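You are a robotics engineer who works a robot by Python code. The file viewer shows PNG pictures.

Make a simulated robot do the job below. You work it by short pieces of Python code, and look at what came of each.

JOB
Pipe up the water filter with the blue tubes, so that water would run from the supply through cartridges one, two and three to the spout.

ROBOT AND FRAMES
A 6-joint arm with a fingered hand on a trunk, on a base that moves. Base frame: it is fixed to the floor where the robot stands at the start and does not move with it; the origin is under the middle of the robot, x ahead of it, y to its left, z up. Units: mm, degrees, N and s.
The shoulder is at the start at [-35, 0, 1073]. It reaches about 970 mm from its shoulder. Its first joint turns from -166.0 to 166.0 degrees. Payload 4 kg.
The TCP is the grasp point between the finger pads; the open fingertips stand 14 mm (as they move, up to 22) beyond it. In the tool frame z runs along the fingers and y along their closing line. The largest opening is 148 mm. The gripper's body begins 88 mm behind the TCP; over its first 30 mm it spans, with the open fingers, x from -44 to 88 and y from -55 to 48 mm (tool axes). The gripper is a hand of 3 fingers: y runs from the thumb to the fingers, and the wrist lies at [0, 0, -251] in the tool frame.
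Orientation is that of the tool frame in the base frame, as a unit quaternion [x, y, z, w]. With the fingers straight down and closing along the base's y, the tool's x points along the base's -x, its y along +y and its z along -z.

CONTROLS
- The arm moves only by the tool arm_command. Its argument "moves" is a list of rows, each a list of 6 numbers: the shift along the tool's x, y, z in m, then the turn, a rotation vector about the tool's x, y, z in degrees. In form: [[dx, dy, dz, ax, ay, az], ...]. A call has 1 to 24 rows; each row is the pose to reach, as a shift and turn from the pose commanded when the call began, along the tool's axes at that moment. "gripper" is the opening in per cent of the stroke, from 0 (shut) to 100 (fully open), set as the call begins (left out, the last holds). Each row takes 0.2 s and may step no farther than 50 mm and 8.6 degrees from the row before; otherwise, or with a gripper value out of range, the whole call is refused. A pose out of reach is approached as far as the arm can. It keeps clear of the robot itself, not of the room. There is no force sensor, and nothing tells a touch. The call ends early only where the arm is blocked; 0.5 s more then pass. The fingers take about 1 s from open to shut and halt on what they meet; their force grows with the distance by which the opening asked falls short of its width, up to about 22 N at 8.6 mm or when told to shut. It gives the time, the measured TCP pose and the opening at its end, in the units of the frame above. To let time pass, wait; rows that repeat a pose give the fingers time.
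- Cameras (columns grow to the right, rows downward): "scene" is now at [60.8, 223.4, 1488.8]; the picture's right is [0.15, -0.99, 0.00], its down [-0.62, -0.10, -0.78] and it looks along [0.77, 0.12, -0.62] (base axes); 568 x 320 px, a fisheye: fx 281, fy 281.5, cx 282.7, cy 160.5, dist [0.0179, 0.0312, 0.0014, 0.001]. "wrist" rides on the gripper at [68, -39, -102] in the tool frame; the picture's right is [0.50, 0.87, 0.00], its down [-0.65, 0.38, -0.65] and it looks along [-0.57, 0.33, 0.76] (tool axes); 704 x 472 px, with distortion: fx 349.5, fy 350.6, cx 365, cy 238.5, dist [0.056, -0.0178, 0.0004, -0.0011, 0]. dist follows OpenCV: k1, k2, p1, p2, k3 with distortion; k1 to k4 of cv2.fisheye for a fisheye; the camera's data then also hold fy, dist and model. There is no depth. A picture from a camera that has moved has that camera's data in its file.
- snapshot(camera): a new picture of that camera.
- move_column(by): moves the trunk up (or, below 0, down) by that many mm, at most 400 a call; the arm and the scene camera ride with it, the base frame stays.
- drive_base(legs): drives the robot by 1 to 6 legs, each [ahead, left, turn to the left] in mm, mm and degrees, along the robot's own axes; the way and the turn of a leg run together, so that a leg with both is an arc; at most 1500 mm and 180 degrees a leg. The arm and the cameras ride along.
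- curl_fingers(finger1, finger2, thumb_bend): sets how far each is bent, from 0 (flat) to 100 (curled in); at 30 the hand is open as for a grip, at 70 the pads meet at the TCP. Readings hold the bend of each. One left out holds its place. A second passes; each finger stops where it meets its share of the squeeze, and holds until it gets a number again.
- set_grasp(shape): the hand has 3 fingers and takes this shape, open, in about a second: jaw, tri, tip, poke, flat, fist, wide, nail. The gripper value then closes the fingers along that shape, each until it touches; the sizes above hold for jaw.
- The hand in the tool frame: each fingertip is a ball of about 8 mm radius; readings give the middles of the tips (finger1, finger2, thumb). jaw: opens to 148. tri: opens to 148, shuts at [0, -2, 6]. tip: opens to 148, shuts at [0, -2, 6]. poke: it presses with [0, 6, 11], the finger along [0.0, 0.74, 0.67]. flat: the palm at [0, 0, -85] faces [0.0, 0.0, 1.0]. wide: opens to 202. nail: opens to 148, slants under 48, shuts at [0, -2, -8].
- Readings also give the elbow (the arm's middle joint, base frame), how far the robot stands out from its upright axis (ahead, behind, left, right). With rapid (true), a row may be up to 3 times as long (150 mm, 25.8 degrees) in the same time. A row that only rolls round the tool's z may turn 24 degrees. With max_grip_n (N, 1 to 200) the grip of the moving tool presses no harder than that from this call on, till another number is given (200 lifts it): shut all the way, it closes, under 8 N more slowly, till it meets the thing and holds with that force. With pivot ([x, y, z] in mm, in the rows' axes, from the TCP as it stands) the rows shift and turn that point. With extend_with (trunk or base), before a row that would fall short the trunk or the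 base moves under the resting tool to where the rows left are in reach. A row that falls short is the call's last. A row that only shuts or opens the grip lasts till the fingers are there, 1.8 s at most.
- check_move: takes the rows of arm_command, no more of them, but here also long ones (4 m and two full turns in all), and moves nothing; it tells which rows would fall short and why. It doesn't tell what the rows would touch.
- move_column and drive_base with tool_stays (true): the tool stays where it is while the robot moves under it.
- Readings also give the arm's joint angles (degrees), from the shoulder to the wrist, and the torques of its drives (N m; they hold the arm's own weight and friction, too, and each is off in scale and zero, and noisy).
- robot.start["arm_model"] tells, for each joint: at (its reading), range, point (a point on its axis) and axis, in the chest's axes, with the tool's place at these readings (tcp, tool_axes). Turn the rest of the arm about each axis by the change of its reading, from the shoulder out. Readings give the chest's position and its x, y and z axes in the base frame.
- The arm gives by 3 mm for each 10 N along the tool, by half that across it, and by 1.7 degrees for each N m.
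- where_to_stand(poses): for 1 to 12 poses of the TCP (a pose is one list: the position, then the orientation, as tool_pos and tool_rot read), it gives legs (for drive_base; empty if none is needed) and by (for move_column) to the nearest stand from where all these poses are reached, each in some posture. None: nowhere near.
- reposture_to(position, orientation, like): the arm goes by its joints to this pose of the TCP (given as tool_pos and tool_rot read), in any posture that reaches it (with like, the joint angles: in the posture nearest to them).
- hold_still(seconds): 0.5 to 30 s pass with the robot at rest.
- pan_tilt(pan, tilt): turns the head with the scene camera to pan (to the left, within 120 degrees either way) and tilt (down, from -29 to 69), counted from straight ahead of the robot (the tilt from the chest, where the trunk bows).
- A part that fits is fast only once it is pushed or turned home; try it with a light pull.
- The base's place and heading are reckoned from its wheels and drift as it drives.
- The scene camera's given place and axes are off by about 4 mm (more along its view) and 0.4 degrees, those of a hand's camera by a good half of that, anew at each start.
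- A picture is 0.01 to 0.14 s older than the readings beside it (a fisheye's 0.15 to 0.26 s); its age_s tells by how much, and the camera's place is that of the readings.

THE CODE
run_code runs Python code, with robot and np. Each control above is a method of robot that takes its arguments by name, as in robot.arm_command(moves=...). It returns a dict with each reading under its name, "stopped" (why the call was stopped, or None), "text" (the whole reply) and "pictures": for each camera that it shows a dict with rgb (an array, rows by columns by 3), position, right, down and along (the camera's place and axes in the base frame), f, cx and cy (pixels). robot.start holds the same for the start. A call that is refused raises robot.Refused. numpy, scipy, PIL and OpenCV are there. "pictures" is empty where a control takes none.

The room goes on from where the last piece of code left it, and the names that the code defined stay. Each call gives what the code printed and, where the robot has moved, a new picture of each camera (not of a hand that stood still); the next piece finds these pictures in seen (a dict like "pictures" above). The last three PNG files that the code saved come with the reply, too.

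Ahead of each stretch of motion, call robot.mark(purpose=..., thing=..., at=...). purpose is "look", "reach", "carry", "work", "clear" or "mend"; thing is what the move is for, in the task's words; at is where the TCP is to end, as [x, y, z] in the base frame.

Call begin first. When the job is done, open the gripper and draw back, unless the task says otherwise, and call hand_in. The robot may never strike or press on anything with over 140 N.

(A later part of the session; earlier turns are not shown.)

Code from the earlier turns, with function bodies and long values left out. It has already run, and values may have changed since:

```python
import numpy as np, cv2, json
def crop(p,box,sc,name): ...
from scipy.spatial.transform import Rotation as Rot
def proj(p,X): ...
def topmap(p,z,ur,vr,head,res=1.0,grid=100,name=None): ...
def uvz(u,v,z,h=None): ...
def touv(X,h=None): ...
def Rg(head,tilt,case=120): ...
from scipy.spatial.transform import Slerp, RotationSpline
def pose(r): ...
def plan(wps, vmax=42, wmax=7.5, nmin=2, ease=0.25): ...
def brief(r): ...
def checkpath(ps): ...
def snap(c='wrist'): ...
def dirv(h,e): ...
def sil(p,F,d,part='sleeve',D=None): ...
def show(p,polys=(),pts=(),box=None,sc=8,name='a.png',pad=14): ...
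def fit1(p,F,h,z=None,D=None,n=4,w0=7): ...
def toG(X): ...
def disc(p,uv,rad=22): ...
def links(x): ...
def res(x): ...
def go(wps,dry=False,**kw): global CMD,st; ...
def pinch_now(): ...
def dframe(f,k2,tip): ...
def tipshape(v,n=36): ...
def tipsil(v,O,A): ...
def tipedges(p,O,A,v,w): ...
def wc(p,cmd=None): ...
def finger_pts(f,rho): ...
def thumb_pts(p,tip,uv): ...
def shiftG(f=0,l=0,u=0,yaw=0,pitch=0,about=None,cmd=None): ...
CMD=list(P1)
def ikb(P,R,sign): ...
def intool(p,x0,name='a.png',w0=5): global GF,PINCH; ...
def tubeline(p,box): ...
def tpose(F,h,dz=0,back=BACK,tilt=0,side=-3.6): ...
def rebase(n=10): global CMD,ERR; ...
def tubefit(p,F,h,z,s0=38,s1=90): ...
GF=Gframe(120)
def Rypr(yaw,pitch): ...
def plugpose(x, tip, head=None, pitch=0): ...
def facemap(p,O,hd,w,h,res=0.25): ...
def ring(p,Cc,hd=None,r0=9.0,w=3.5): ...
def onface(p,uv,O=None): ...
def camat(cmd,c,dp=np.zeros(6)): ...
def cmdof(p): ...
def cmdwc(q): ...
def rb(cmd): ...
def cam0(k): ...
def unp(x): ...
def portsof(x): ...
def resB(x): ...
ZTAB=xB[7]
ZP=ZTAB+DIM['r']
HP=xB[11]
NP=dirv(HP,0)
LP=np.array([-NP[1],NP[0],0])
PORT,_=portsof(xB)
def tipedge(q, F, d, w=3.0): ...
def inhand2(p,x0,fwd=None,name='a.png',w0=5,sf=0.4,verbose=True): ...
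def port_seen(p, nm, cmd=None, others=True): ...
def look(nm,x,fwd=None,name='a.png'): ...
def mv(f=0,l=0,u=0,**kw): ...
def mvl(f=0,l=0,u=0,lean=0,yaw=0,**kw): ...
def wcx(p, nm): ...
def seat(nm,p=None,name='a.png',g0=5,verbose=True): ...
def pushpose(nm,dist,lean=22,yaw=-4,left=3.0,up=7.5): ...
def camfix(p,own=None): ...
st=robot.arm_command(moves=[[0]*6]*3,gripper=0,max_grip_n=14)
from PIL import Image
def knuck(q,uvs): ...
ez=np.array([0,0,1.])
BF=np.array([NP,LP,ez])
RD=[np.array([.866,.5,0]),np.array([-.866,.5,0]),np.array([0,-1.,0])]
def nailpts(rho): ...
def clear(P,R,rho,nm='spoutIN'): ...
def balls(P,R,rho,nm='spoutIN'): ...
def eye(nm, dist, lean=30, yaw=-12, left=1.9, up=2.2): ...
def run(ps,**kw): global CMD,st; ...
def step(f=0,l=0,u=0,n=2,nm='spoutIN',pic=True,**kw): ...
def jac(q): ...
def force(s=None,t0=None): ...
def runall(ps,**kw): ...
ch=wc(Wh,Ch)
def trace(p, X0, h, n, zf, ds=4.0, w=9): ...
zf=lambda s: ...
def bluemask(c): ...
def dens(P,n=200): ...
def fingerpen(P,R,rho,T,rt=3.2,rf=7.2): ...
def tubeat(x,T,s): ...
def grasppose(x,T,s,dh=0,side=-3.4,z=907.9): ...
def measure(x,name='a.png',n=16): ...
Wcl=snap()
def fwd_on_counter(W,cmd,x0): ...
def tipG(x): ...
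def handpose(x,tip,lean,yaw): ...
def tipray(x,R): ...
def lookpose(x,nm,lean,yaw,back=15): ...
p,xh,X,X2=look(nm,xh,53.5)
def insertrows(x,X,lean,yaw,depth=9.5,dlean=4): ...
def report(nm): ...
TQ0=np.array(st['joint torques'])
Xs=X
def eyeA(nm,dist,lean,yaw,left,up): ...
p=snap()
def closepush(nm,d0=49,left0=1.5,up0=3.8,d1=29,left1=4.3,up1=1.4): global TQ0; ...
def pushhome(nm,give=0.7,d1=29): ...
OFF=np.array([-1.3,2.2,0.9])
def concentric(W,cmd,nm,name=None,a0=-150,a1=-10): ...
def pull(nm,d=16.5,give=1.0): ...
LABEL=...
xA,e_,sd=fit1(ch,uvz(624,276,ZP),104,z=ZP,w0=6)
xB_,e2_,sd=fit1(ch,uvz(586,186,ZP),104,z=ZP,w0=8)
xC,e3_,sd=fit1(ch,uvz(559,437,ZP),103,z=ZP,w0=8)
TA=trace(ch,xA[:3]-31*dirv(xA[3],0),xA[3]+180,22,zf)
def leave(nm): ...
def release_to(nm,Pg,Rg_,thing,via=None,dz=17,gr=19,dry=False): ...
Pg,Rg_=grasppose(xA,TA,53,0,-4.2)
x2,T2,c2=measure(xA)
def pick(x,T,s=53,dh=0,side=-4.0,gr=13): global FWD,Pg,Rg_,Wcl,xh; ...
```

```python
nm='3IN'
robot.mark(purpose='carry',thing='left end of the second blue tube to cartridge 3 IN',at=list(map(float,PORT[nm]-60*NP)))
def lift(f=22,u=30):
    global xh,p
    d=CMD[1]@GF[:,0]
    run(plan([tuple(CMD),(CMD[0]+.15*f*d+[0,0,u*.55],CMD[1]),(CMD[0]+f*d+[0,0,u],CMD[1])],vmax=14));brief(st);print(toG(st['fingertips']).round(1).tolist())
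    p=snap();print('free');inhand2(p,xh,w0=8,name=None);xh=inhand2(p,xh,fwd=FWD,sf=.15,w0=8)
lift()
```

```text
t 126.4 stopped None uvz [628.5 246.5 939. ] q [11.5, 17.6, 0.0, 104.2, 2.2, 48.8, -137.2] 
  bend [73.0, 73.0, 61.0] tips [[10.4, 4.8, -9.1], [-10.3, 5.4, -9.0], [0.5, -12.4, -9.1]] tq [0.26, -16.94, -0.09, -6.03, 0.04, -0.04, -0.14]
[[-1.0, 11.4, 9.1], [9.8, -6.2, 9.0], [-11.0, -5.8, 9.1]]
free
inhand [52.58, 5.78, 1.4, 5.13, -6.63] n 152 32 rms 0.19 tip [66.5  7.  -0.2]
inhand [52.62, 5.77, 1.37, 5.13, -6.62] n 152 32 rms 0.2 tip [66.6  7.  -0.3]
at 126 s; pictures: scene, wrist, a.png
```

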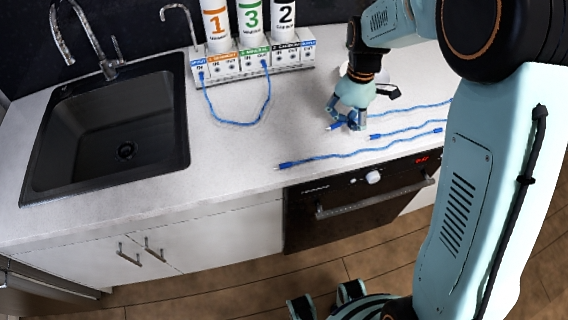

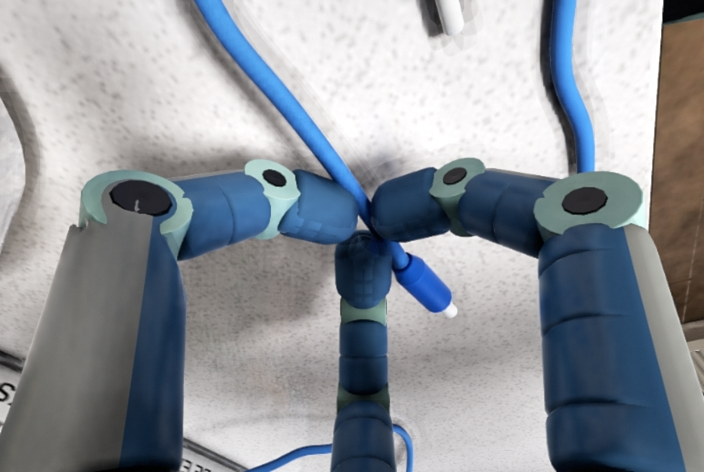

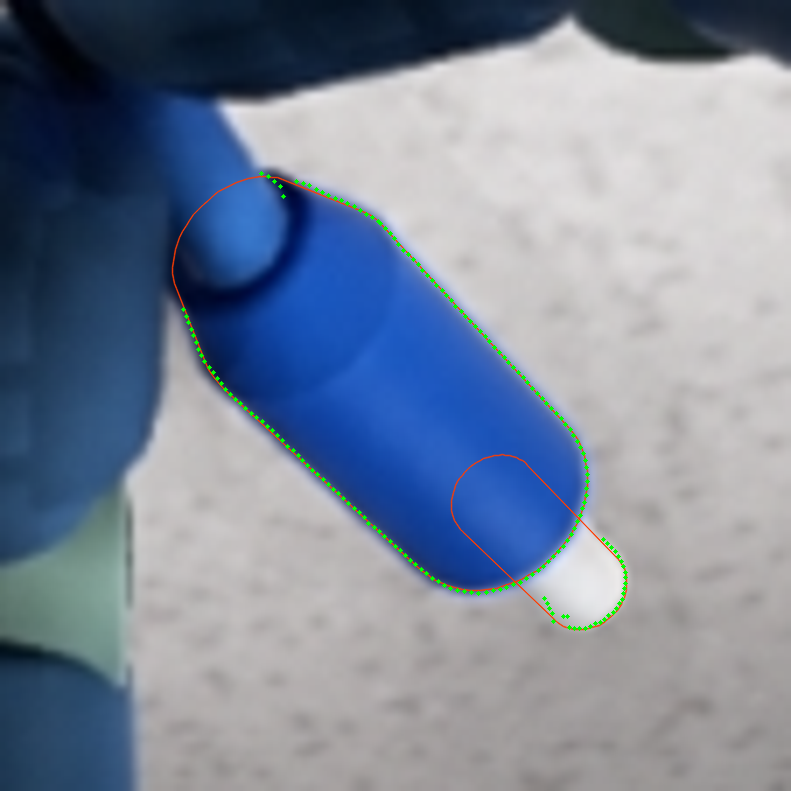

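```python
def carry(nm,via,vmax=36):
    global p,xh,Xs,TQ0,OFF,LEAN,YAW
    LEAN=float(np.clip(-xh[4],3,9));YAW=float(np.clip(-xh[3],-8,0))
    Pl,Rl=lookpose(xh,nm,LEAN,YAW);wps=via+[(Pl-45*NP+[0,0,6],Rg(HP+YAW+via_dh,LEAN*.7,120)),(Pl,Rl)]
    ps=plan([tuple(CMD)]+wps,vmax=vmax,wmax=7.5);print([touv(w[0]).round(0).tolist() for w in ps],clear(Pl,Rl,11,nm))
    runall(ps);TQ0=np.array(st['joint torques'])
    p=snap();inhand2(p,xh,name=None)
    p,xh,Xs,X2=look(nm,xh,FWD);OFF=camfix(p)[1]@BF.T;print('off',OFF,'port seen',BF@(Xs-PORT[nm]))
via_dh=8
carry(nm,[(uvz(622,365,958),Rg(85,0,120)),(uvz(675,432,974),Rg(45,0,120))])
```

```text
[[627.0, 259.0, 940.0], [625.0, 284.0, 944.0], [623.0, 316.0, 949.0], [622.0, 349.0, 955.0], [622.0, 371.0, 959.0], [626.0, 387.0, 963.0], [634.0, 401.0, 967.0], [644.0, 413.0, 970.0], [657.0, 423.0, 973.0], [670.0, 430.0, 974.0], [683.0, 435.0, 974.0], [700.0, 439.0, 973.0], [721.0, 442.0, 972.0], [744.0, 444.0, 971.0], [772.0, 445.0, 969.0], [796.0, 445.0, 965.0], [808.0, 444.0, 963.0]] 30.3
n 17 qmin [ -10.8   13.5    0.    63.3   -3.9   48.7 -134.2    0. ] qmax [ 10.3  37.7   0.  106.8   2.3  63.1 -13.3   0. ] end [-10.3  37.7   0.   63.3  -3.9  63.1 -13.3   0. ]
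t 130.4 stopped None uvz [807.8 443.1 963.8] q [-10.2, 37.9, 0.0, 63.1, -3.8, 63.2, -13.6] 
  bend [73.0, 73.0, 61.0] tips [[10.9, 5.3, -8.7], [-10.3, 5.4, -9.0], [0.5, -12.4, -9.1]] tq [-0.47, -22.88, -0.07, -7.05, 0.01, -0.12, -0.14]
inhand [50.54, 8.18, 3.71, 7.63, -1.66] n 145 33 rms 0.15 tip [64.5 10.1  3.3]
inhand [52.56, 7.76, 2.21, 7.69, -1.1] n 142 33 rms 0.18 tip [66.5  9.6  1.9]
3IN on plane [889.4 444.1 965.7] r 9.003 75 0.03 by size [888.6 444.3 966.1]
tip-port (fwd,left,up) [-15.1   3.3   7.3] [-14.3   3.1   6.9] dir yaw,pitch [2.6 5.5]
off [0.3 0.4 0.7] port seen [ 0.  -0.7 -1.1]
at 130 s; pictures: scene, wrist, a.png
```

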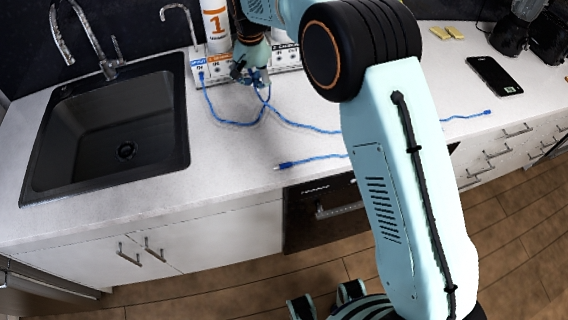

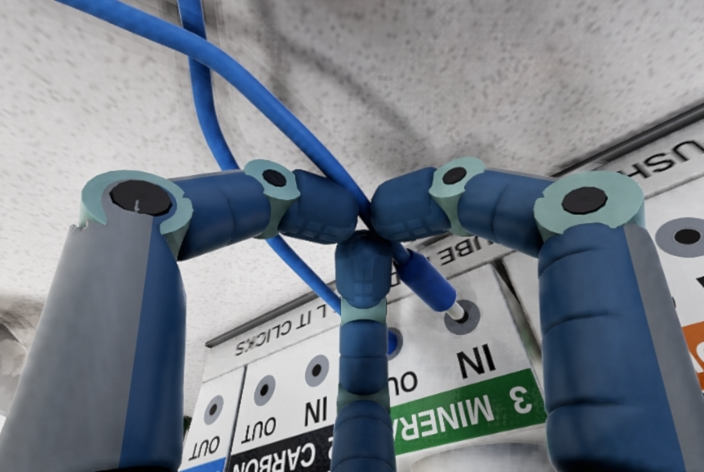

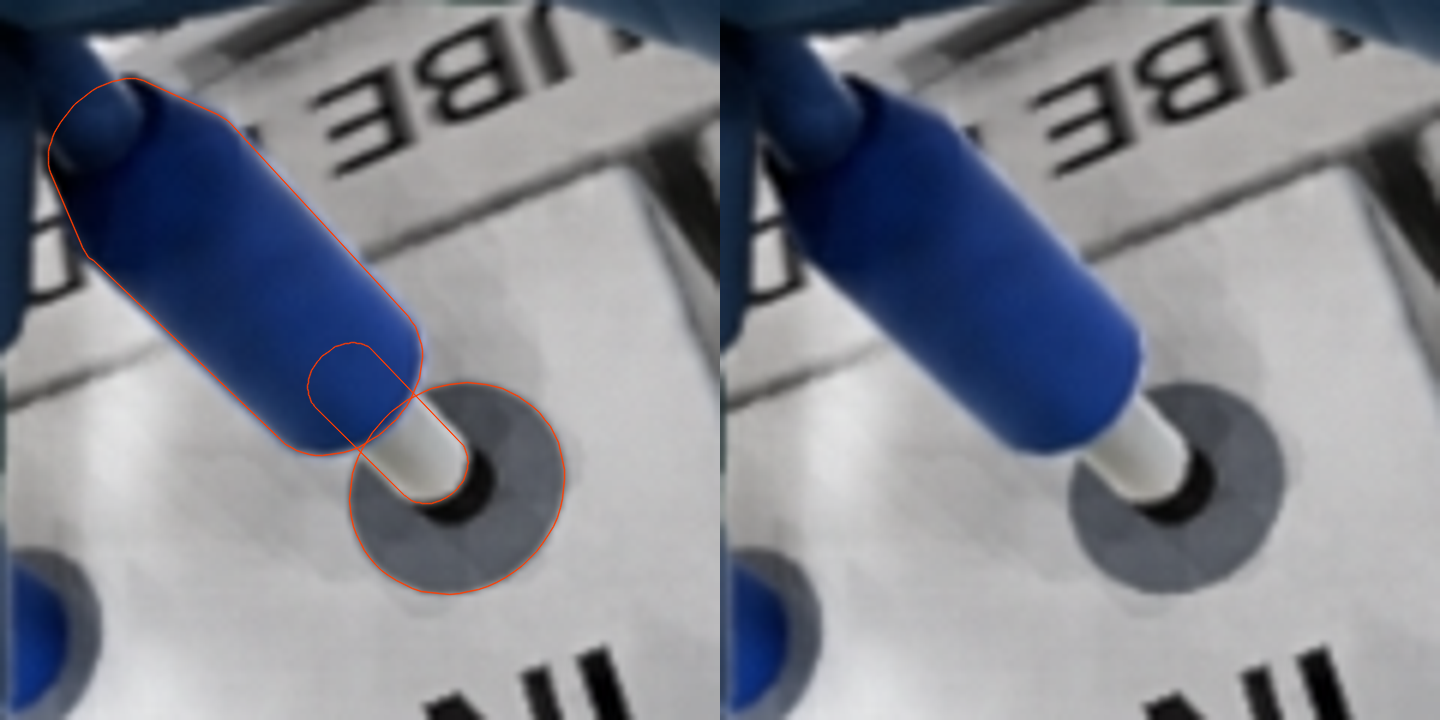

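```python
def insert(nm,lean,yaw,depth=10.3,dlean=5):
    ps=insertrows(xh,Xs,lean,yaw,depth,dlean);cl=[float(clear(*w,12,nm)) for w in ps];print(cl);assert min(cl)>3
    robot.mark(purpose='work',thing='push the tube end into '+LABEL[nm],at=list(map(float,ps[-1][0])))
    run(ps);report(nm)
    W=snap();x=seat(nm,W,g0=5);concentric(W,CMD,nm);return x
xh=inhand2(p,xh,fwd=51.7,sf=.15,name=None)
xs=insert(nm,4.5,-6,10.3,6)
```

```text
inhand [51.65, 7.95, 2.88, 7.69, -1.34] n 142 33 rms 0.16 tip [65.6  9.8  2.6]
[28.2, 24.9, 20.5, 17.2, 15.7, 13.6, 11.6, 8.8, 7.5, 6.8]
t 132.7 stop None cmd [-54.9  -3.7  -8.7] meas [-56.4  -5.4  -9.1] balls [[-57.4, 8.7, 0.3], [-48.9, -10.2, 1.4], [-67.9, -8.1, -1.8]] tq [-0.69, -23.89, -0.15, -8.79, -0.24, -0.99, -0.05] F [3.4 0.  1.3]
3IN gap,yaw,pitch [9.34, 2.21, -2.41] n 141 rms 0.31 rings [('3IN', 62, np.float64(8.86)), ('2IN', 90, np.float64(8.81)), ('2OUT', 90, np.float64(8.82)), ('supOUT', 58, np.float64(8.79))] cam off [-1.8  0.8  0.8] front in hand [47.5  7.5 -0.4] tq6 -0.99
3IN ring [-0.1  0.1] 8.84 64 sleeve off [0.0, 0.0] 0 view [-0.31, -0.57] gap 0.0
at 133 s; pictures: scene, wrist, a.png
```

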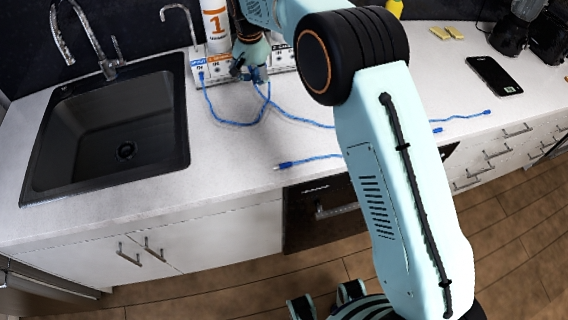

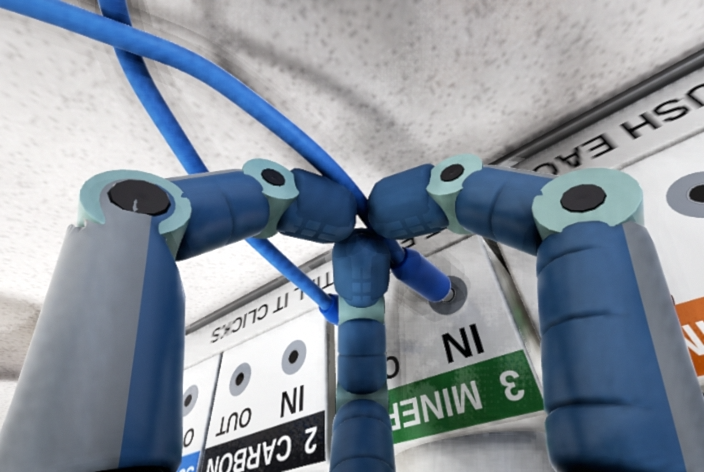

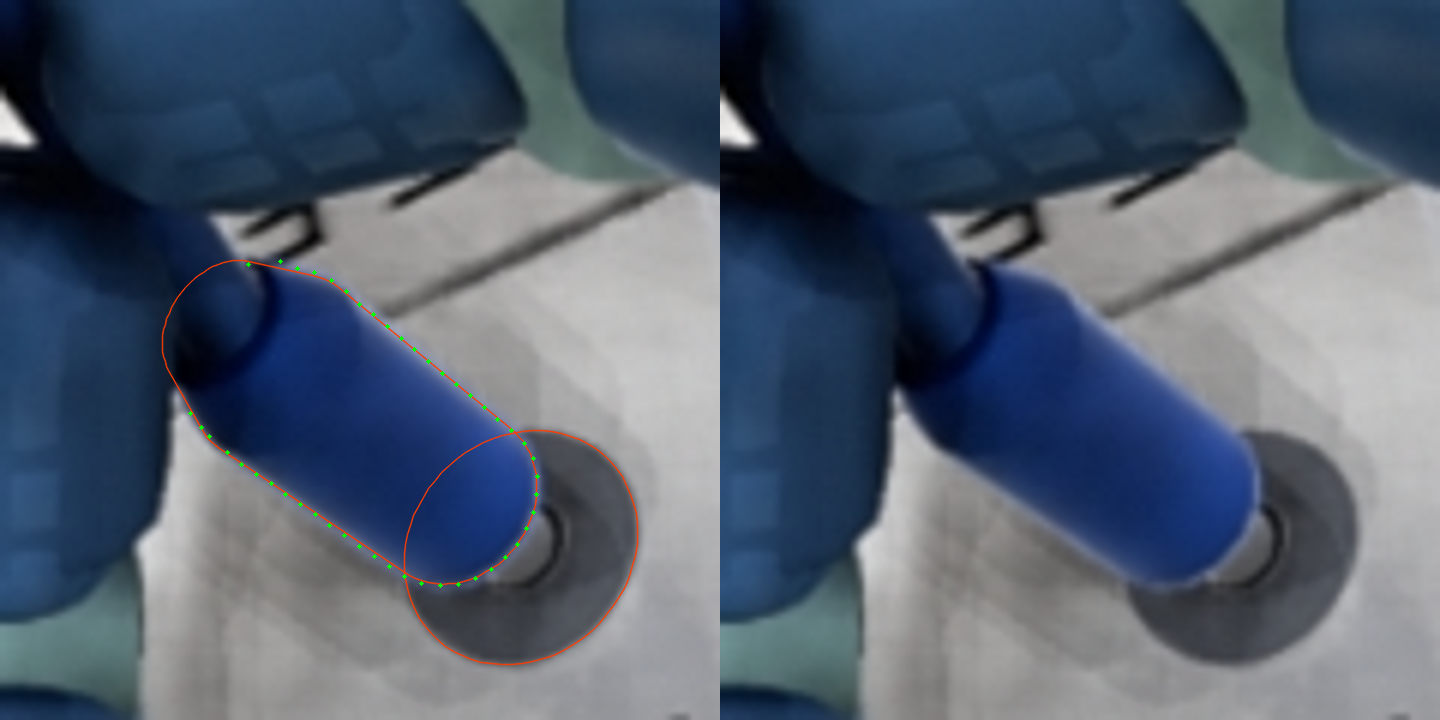

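```python
def leanpush(nm,f,lean,yaw,l=0,u=0,**kw):
    piv=CMD[0]+CMD[1]@[0,0,-7.]+f*NP+l*LP+u*ez;R=Rg(HP+yaw,lean,120);ps=plan([tuple(CMD),(piv-R@[0,0,-7.],R)],vmax=4,wmax=4)
    print([float(clear(*w,12,nm)) for w in ps]);run(ps,**kw);report(nm)
    W=snap();return seat(nm,W,g0=5)
xs=leanpush(nm,8,19,-7,0,-2,max_grip_n=5)
```

```text
[6.7, 6.5, 6.3, 6.3, 6.2]
t 134.1 stop None cmd [-45.9  -3.9 -10.5] meas [-48.3  -4.1 -10.5] balls [[-50.6, 7.9, -2.3], [-44.5, -9.5, 0.6], [-59.0, -8.2, -6.1]] tq [-0.28, -24.44, -0.12, -9.91, -0.49, -1.85, -0.11] F [ 7.3 -0.1  1. ]
3IN gap,yaw,pitch [5.55, 3.39, -4.51] n 115 rms 0.44 rings [('3IN', 58, np.float64(8.83)), ('2IN', 90, np.float64(8.56)), ('2OUT', 90, np.float64(8.52))] cam off [-3.2  1.   0.7] front in hand [43.9  7.8 -4.3] tq6 -1.85
at 134 s; pictures: scene, wrist, a.png
```

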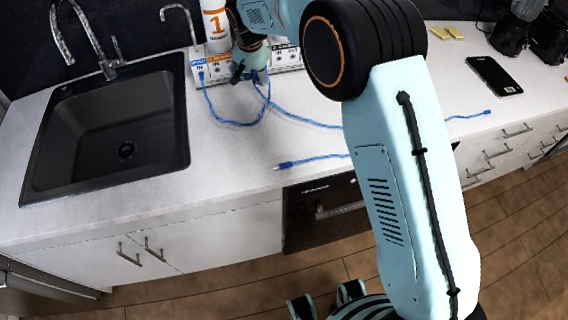

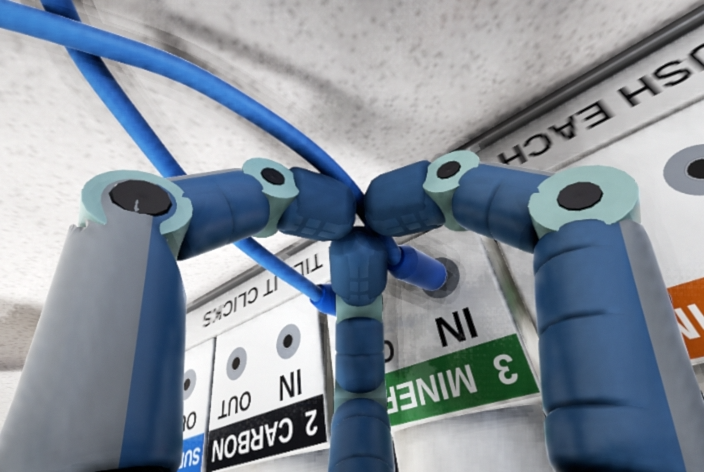

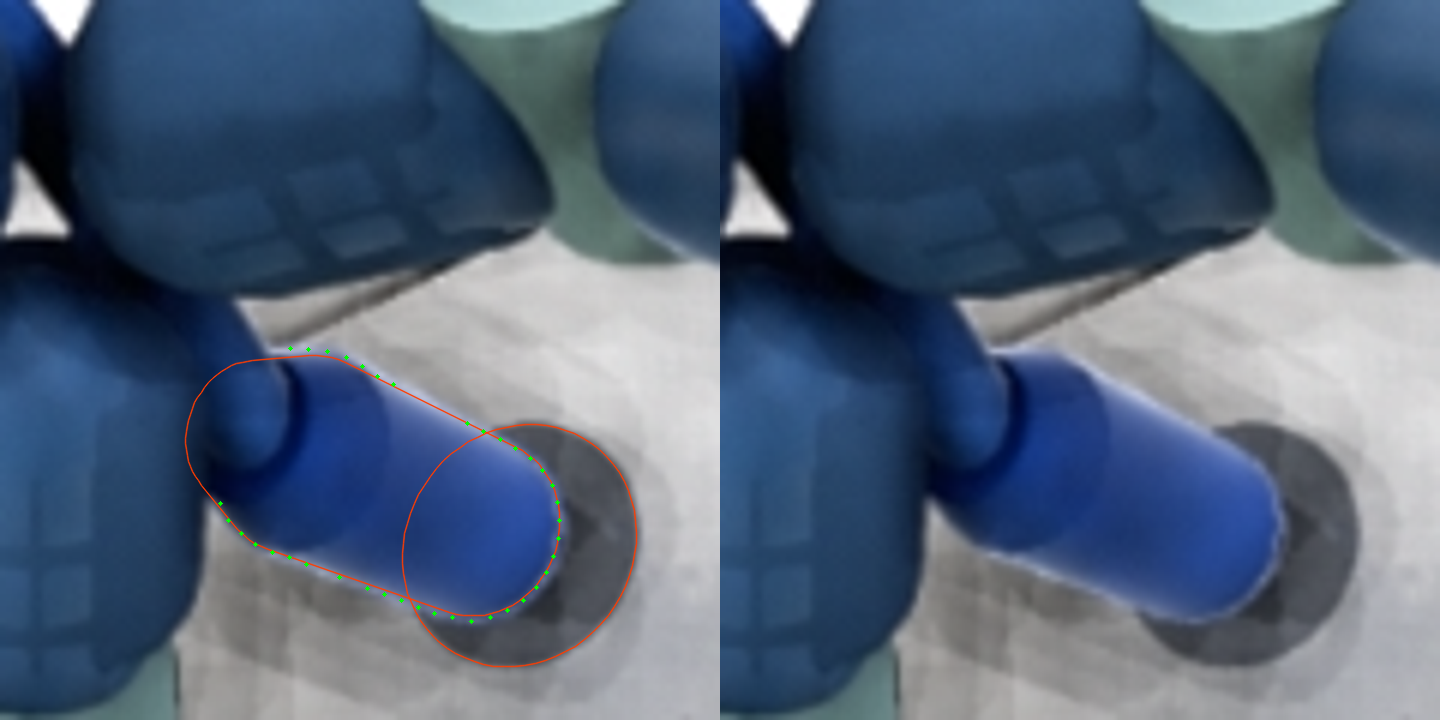

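```python
OFF=np.array([-1.0,0.9,0.8])
def ease(nm,left=1.5,up=4.5,dist=48.5,gr=14,via=None):
    tgt=eyeA(nm,dist,30,-9,left,up)
    ps=plan([tuple(CMD)]+(via or [])+[tgt],vmax=8,wmax=5);print(len(ps),[float(clear(*w,18,nm)) for w in ps])
    robot.mark(purpose='work',thing='press the tube end home in '+LABEL[nm],at=list(map(float,eyeA(nm,29,30,-12,4,1.4)[0])))
    run(ps,gripper=gr);report(nm)
    W=snap();x=seat(nm,W,g0=5);crop(W,(260,100,500,340),4,'b.png');return x
xs=ease(nm,left=2.5)
```

```text
5 [4.8, 7.2, 10.4, 12.5, 13.0]
t 135.3 stop None cmd [-43.5  -4.  -12.2] meas [-43.3  -4.1 -12.9] balls [[-44.2, 15.4, -5.1], [-35.9, -15.0, 2.8], [-62.1, -10.0, -12.9]] tq [-1.18, -21.55, -0.16, -7.03, -0.23, -0.4, -0.07] F [ 2.4  0.3 -2. ]
3IN gap,yaw,pitch [5.81, 0.3, 4.47] n 92 rms 0.48 rings [('3IN', 38, np.float64(9.01)), ('2IN', 90, np.float64(8.9)), ('2OUT', 90, np.float64(8.91)), ('supOUT', 90, np.float64(8.85))] cam off [-1.   1.4  0.8] front in hand [38.3  8.6 -9.4] tq6 -0.4
at 135 s; pictures: scene, wrist, a.png, b.png
```

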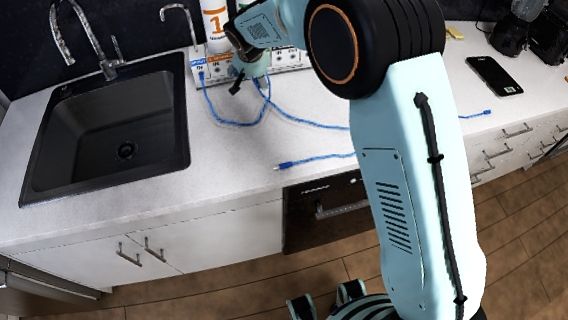

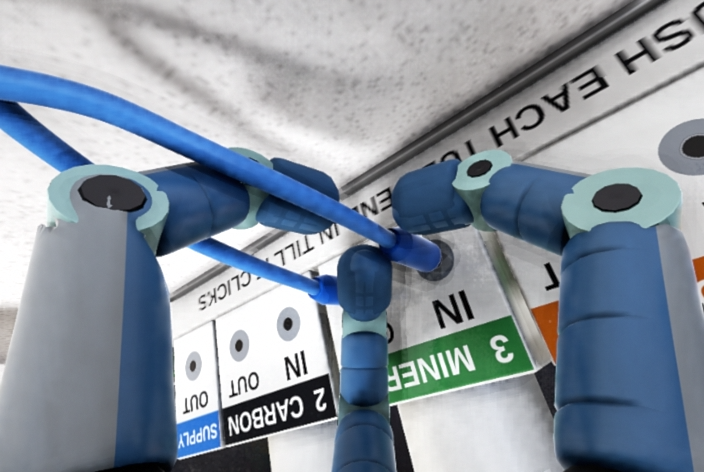

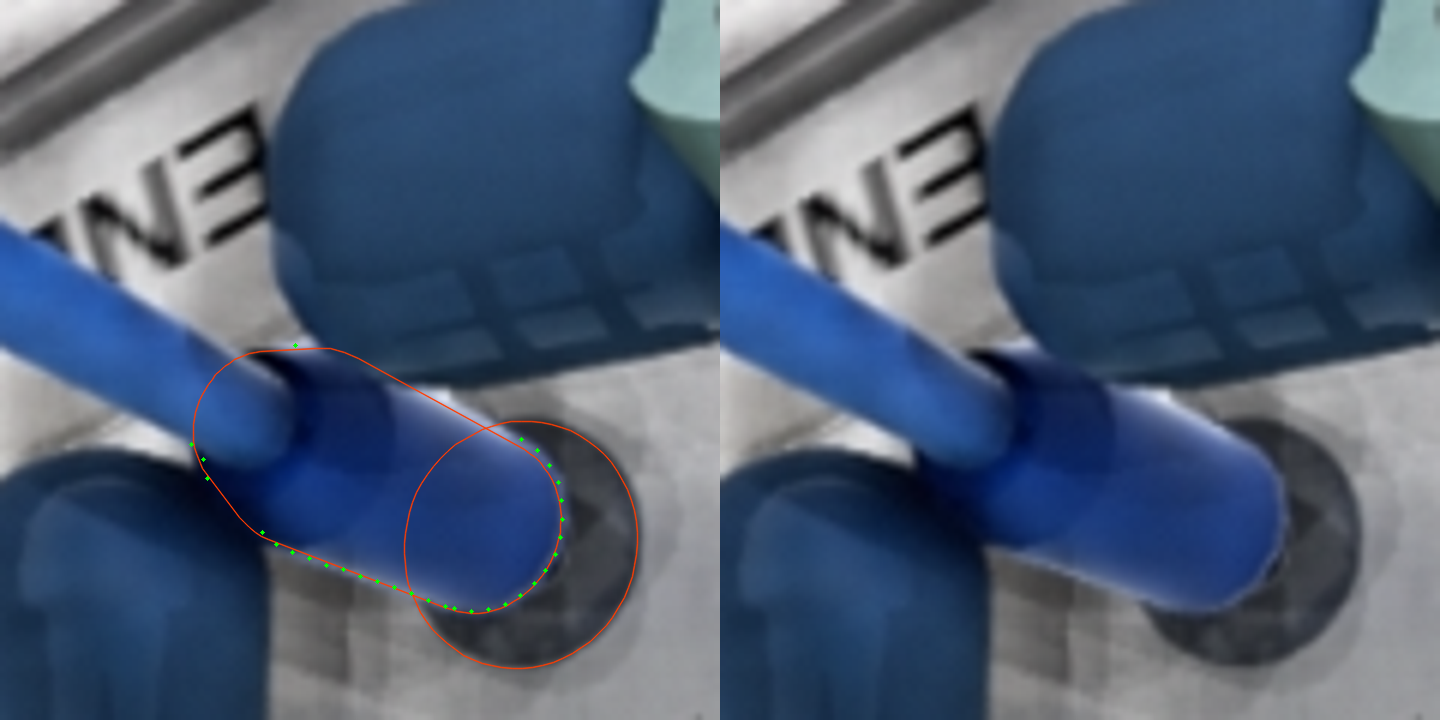

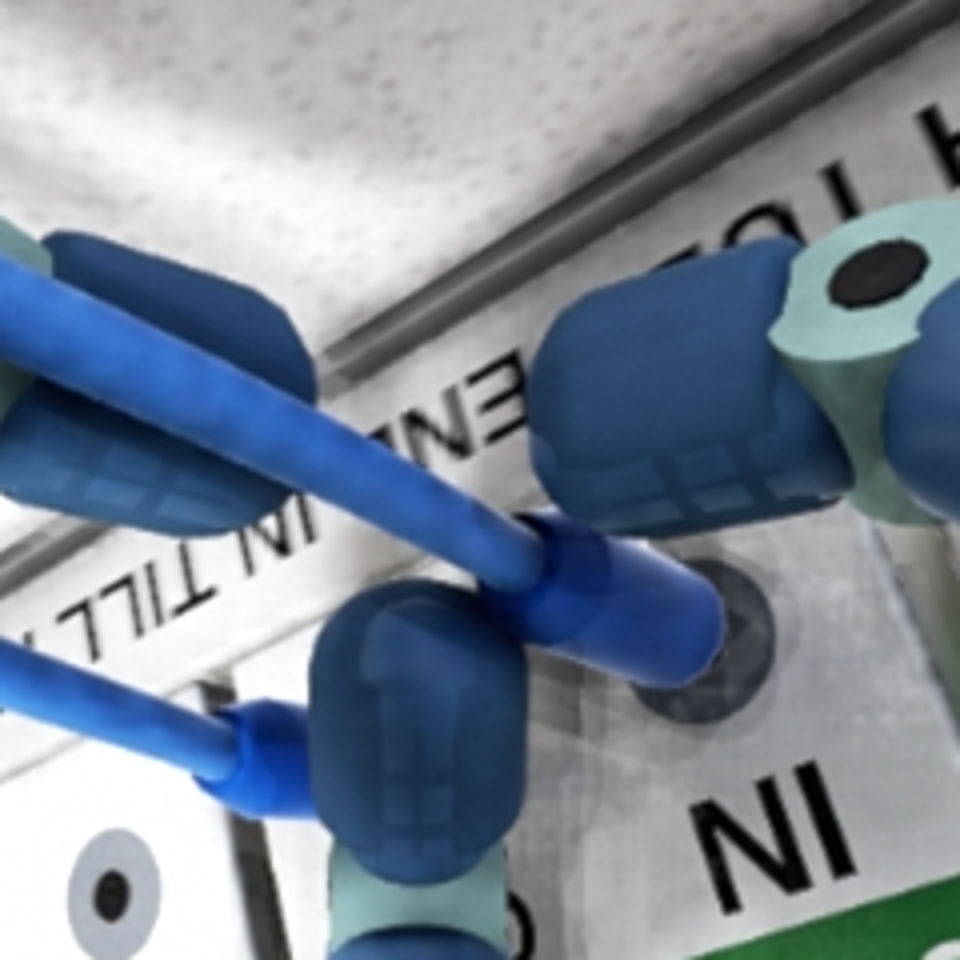

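```python
OFF=np.array([-1.2,1.4,0.9])
def pushhome(nm,give=0.7,d1=28.5):
    b=balls(*CMD,st['fingertips'],nm)+OFF;mid=(b[0]+b[1])/2;gap_=np.linalg.norm(b[0]-b[1])
    assert 16.5<gap_<22,gap_
    P0,R=CMD;f=-d1-((BF@(P0+R@[0,0,-8.]-PORT[nm]))[0]+OFF[0]);l=-mid[1];u=-mid[2]-0.4
    print('pinch',round(gap_,1),'push',round(f,1),'left',round(l,1),'up',round(u,1))
    fr=[(.15,.5,0),(.35,.9,0),(.55,1,.3),(.75,1,.6),(.9,1,.85),(1,1,1)]
    run([(P0+a*f*NP+(b_*l-c*give)*LP+b_*u*ez,R) for a,b_,c in fr],max_grip_n=6);report(nm)
    W=snap();g,im=concentric(W,CMD,nm,True);Image.fromarray(im).save('a.png');crop(W,(260,100,500,340),4,'b.png');return W,g
Wc_,b=closepush(nm,d0=49,left0=2.5,up0=3.6)
Wp_,g=pushhome(nm,give=0.5)
```

```text
t 136.8 stop None cmd [-43.9  -4.7 -11.4] meas [-45.2  -4.9 -11.8] balls [[-44.3, 8.8, -5.5], [-41.5, -10.4, -2.1], [-58.1, -7.9, -10.3]] tq [-1.04, -20.53, -0.07, -6.67, -0.29, -0.37, -0.07] F [0. 0. 0.]
pinch 19.7 push 20.5 left -0.6 up 2.5
t 138.4 stop None cmd [-23.4  -5.8  -8.9] meas [-28.7  -7.5  -8.8] balls [[-30.4, 6.5, -2.8], [-27.7, -11.4, 1.6], [-37.3, -8.4, -5.5]] tq [0.4, -22.29, -0.07, -11.73, -0.9, -2.61, -0.07] F [11.  -0.1  1.6]
3IN ring [2.  1.1] 8.6 60 sleeve off [-0.45, -0.46] 37 view [-0.44, -0.37] gap 1.13
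at 138 s; pictures: scene, wrist, a.png, b.png
```

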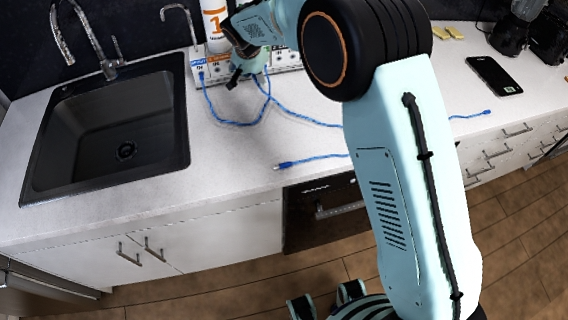

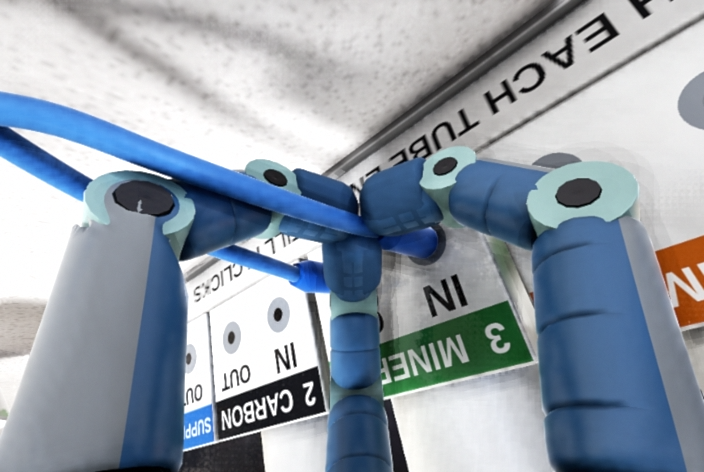

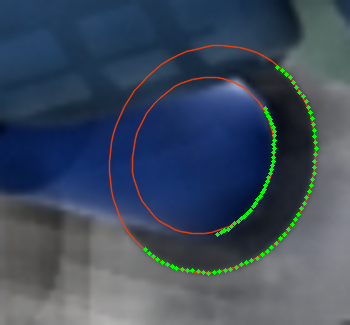

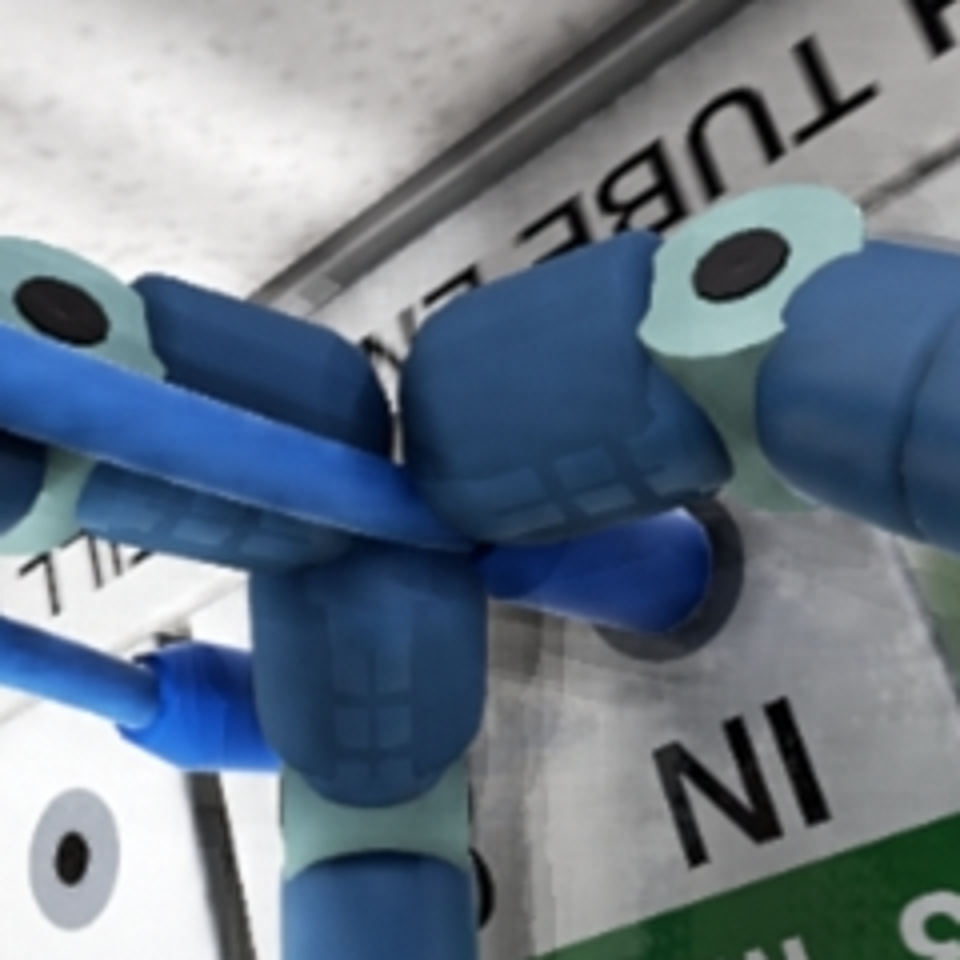

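```python
def knuckleclear(nm):
    P,R=pose(st);t=np.array(st['fingertips'][1]);return clear(P,R,float(t[:2]@RD[1][:2]),nm)
print('knuckle',knuckleclear(nm))
P0,R=CMD;run([(P0+a*(4.5*NP-.2*LP),R) for a in(.5,1)]);report(nm);print('knuckle',knuckleclear(nm))
Wp2=snap();g,im=concentric(Wp2,CMD,nm,True);g0,im0=concentric(Wp_,(P0,R),nm,True);Image.fromarray(np.hstack([im0,im])).save('a.png')
Image.fromarray(np.hstack([np.array(Image.fromarray(w['rgb']).crop((370,205,460,280)).resize((900,750),Image.BICUBIC)) for w in (Wp_,Wp2)])).save('b.png')
```

```text
knuckle 4.6
t 139.1 stop None cmd [-18.9  -6.   -8.9] meas [-27.2  -6.   -8.2] balls [[-27.1, 6.5, -2.8], [-24.2, -12.4, 1.9], [-33.5, -8.8, -6.4]] tq [2.54, -22.8, -0.18, -13.21, -1.2, -3.49, -0.1] F [16.6 -1.5  0.9]
knuckle 3.3
3IN ring [2.1 1.5] 8.44 59 sleeve off [-0.26, -0.24] 37 view [-0.45, -0.38] gap 0.6
3IN ring [2.  1.1] 8.6 60 sleeve off [-0.45, -0.46] 37 view [-0.44, -0.37] gap 1.13
at 139 s; pictures: scene, wrist, a.png, b.png
```

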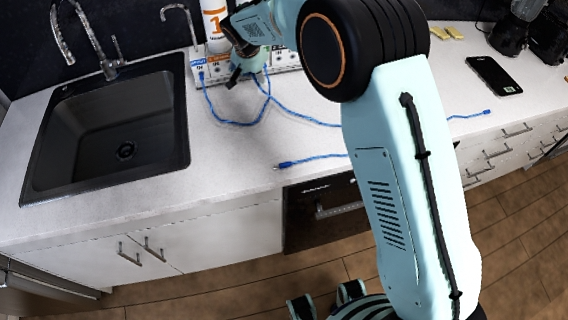

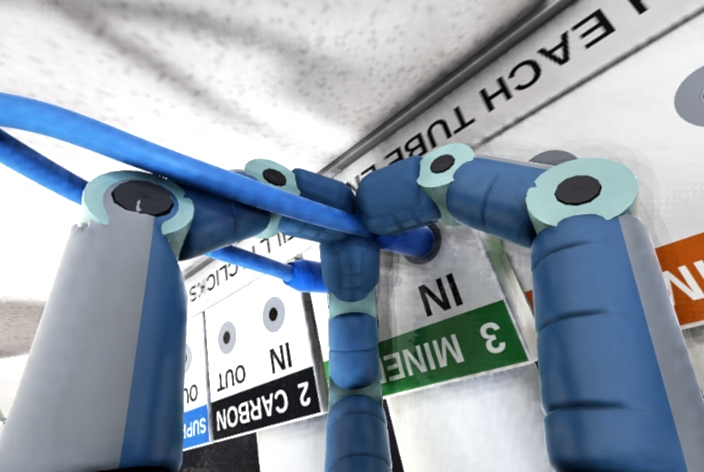

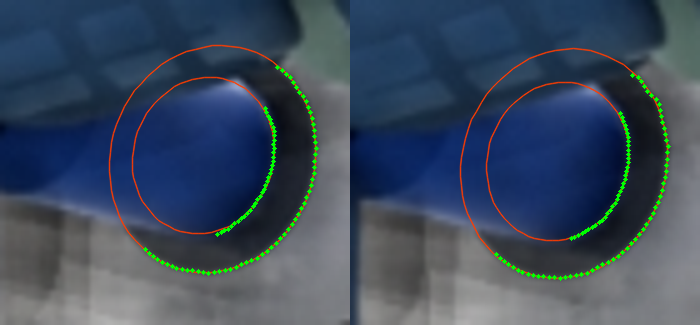

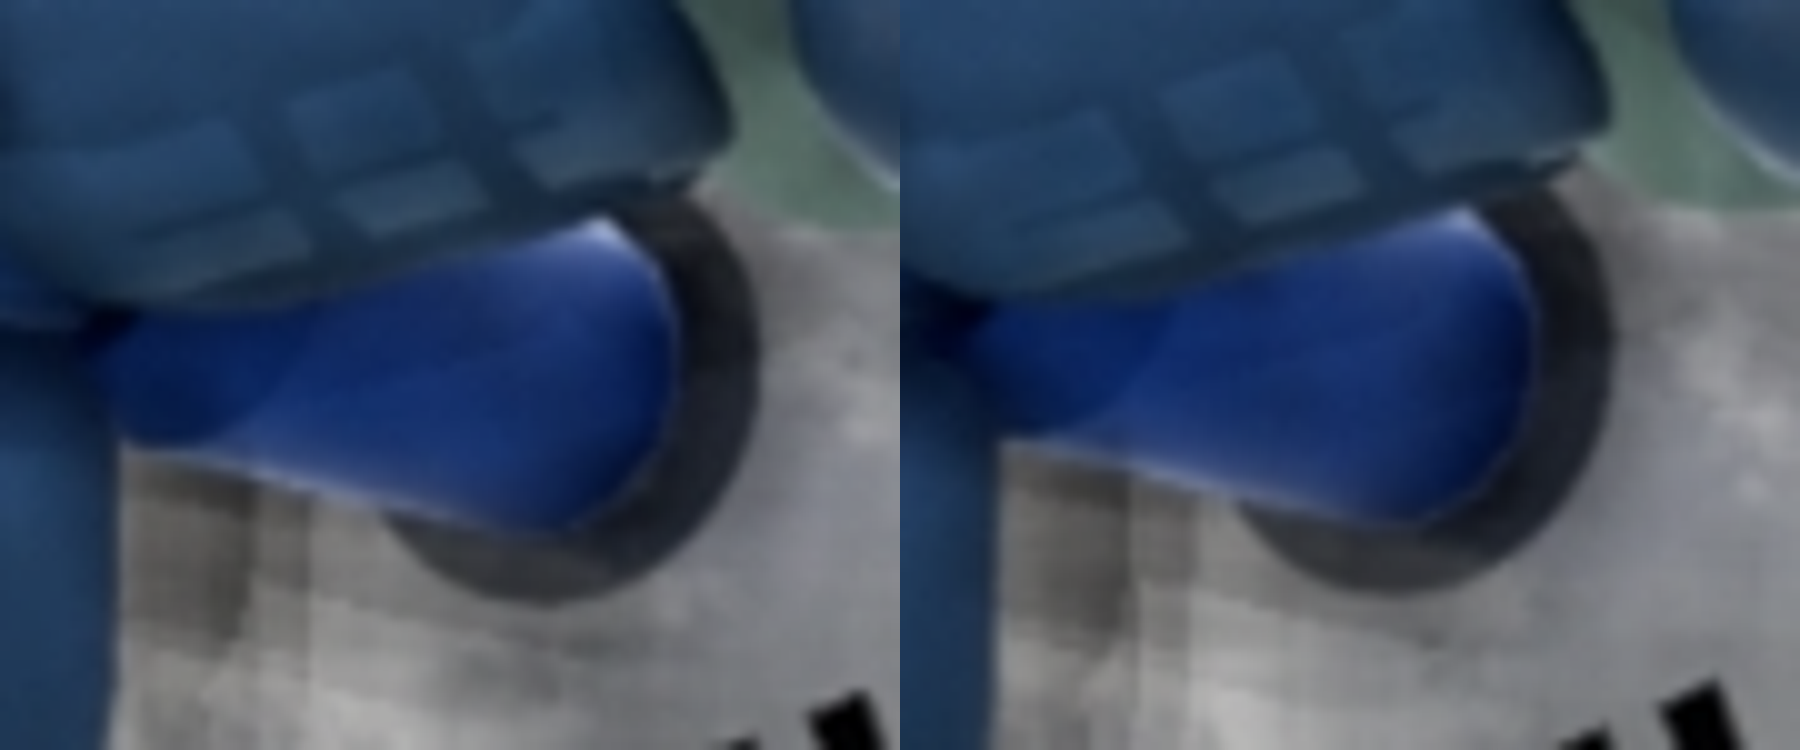

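```python
W,g=pull(nm,21,1.0)
topmap(seen['scene'],ZTAB+3,(500,920),(-330,680),13,0.7,50,'b.png');
```

```text
t 140.3 stop None cmd [-39.9  -5.   -8.9] meas [-36.5  -5.1  -8.7] balls [[-43.4, 7.2, -2.9], [-38.7, -10.6, 1.1], [-51.7, -7.1, -7.1]] tq [-0.89, -19.82, -0.1, -4.69, 0.24, 0.96, -0.14] F [-6.9 -0.3  0.4]
3IN ring [-2.4 -1.4] 9.15 63 sleeve off [-0.26, -0.6] 37 view [-0.39, -0.32] gap 1.15
at 140 s; pictures: scene, wrist, a.png, b.png
```

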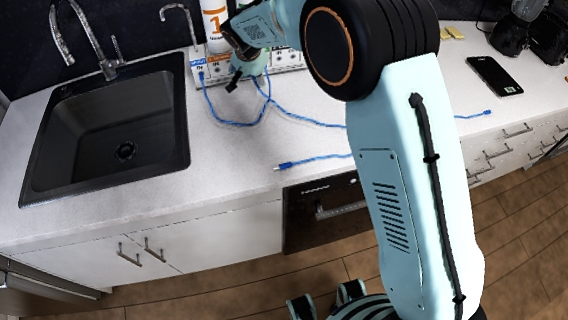

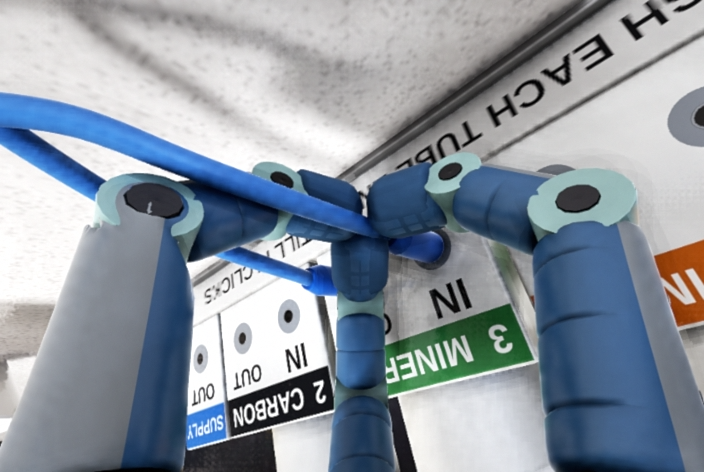

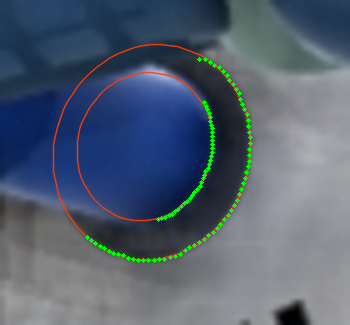

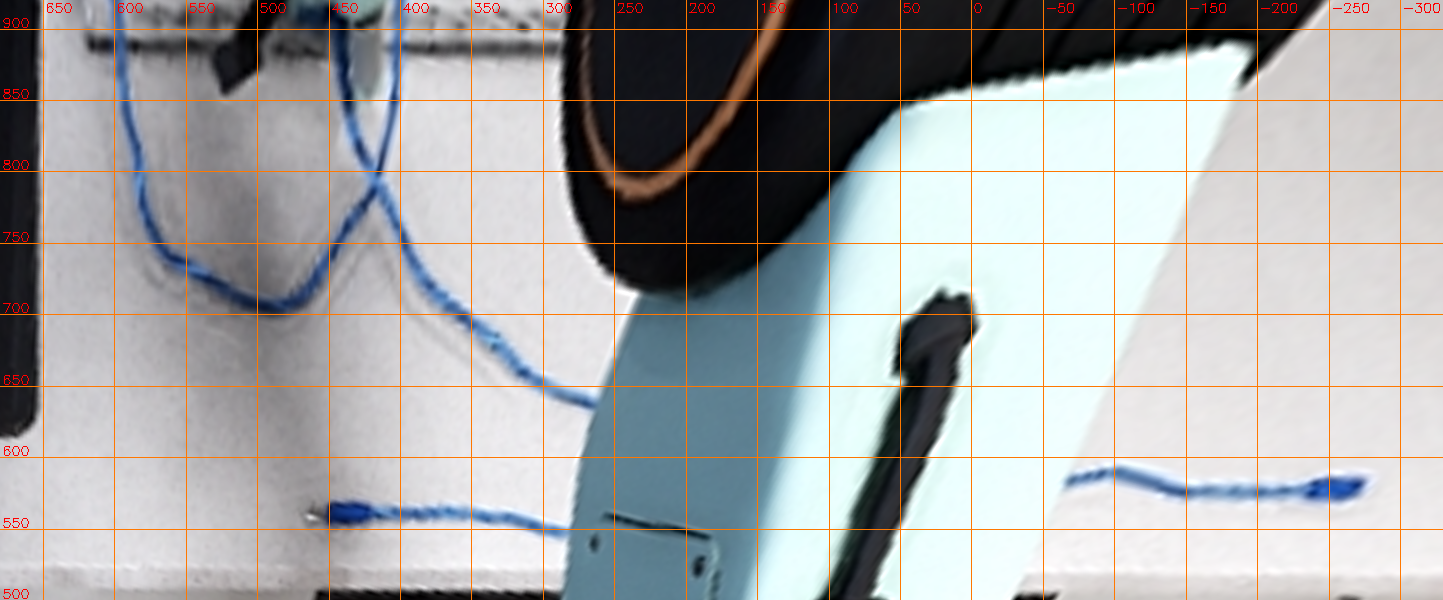

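```python
def leave(nm): return [eyeA(nm,59,19,-3,8,-2),eyeA(nm,88,6,0,16,-33)]
Pg,Rg_=tpose(uvz(615,125,ZP),-84,-8.4,back=53,side=-4)
release_to(nm,Pg,Rg_,'free end of the second blue tube',dz=52)
p=snap();Wh=p;Ch=list(CMD);ch=wc(p);topmap(ch,ZP,(530,720),(30,270),13,0.25,20,'a.png');
```

```text
[[849.0, 439.0, 958.0], [848.0, 439.0, 958.0], [842.0, 437.0, 959.0], [831.0, 435.0, 962.0], [812.0, 431.0, 985.0], [795.0, 424.0, 991.0], [778.0, 413.0, 991.0], [761.0, 396.0, 991.0], [745.0, 377.0, 991.0], [729.0, 354.0, 991.0], [713.0, 330.0, 991.0], [697.0, 304.0, 991.0], [682.0, 279.0, 991.0], [668.0, 254.0, 990.0], [654.0, 231.0, 990.0], [641.0, 210.0, 990.0], [629.0, 193.0, 989.0], [621.0, 183.0, 970.0], [617.0, 178.0, 960.0]]
n 19 qmin [-13.   15.3   0.   65.5 -26.7  32.7 -18.8   0. ] qmax [ 20.2  34.8   0.  101.5   4.2  65.1  44.    0. ] end [ 20.2  17.1   0.  101.5   4.2  52.3  44.    0. ]
t 145.2 stopped None uvz [618.1 177.7 962. ] q [20.2, 16.9, 0.0, 101.4, 4.1, 52.7, 44.1] 
  bend [67.0, 67.0, 55.0] tips [[19.8, 10.8, -7.7], [-18.4, 10.7, -7.4], [0.6, -21.4, -7.7]] tq [0.36, -15.78, -0.16, -6.1, -0.07, 0.0, -0.13]
at 145 s; pictures: scene, wrist, a.png
```

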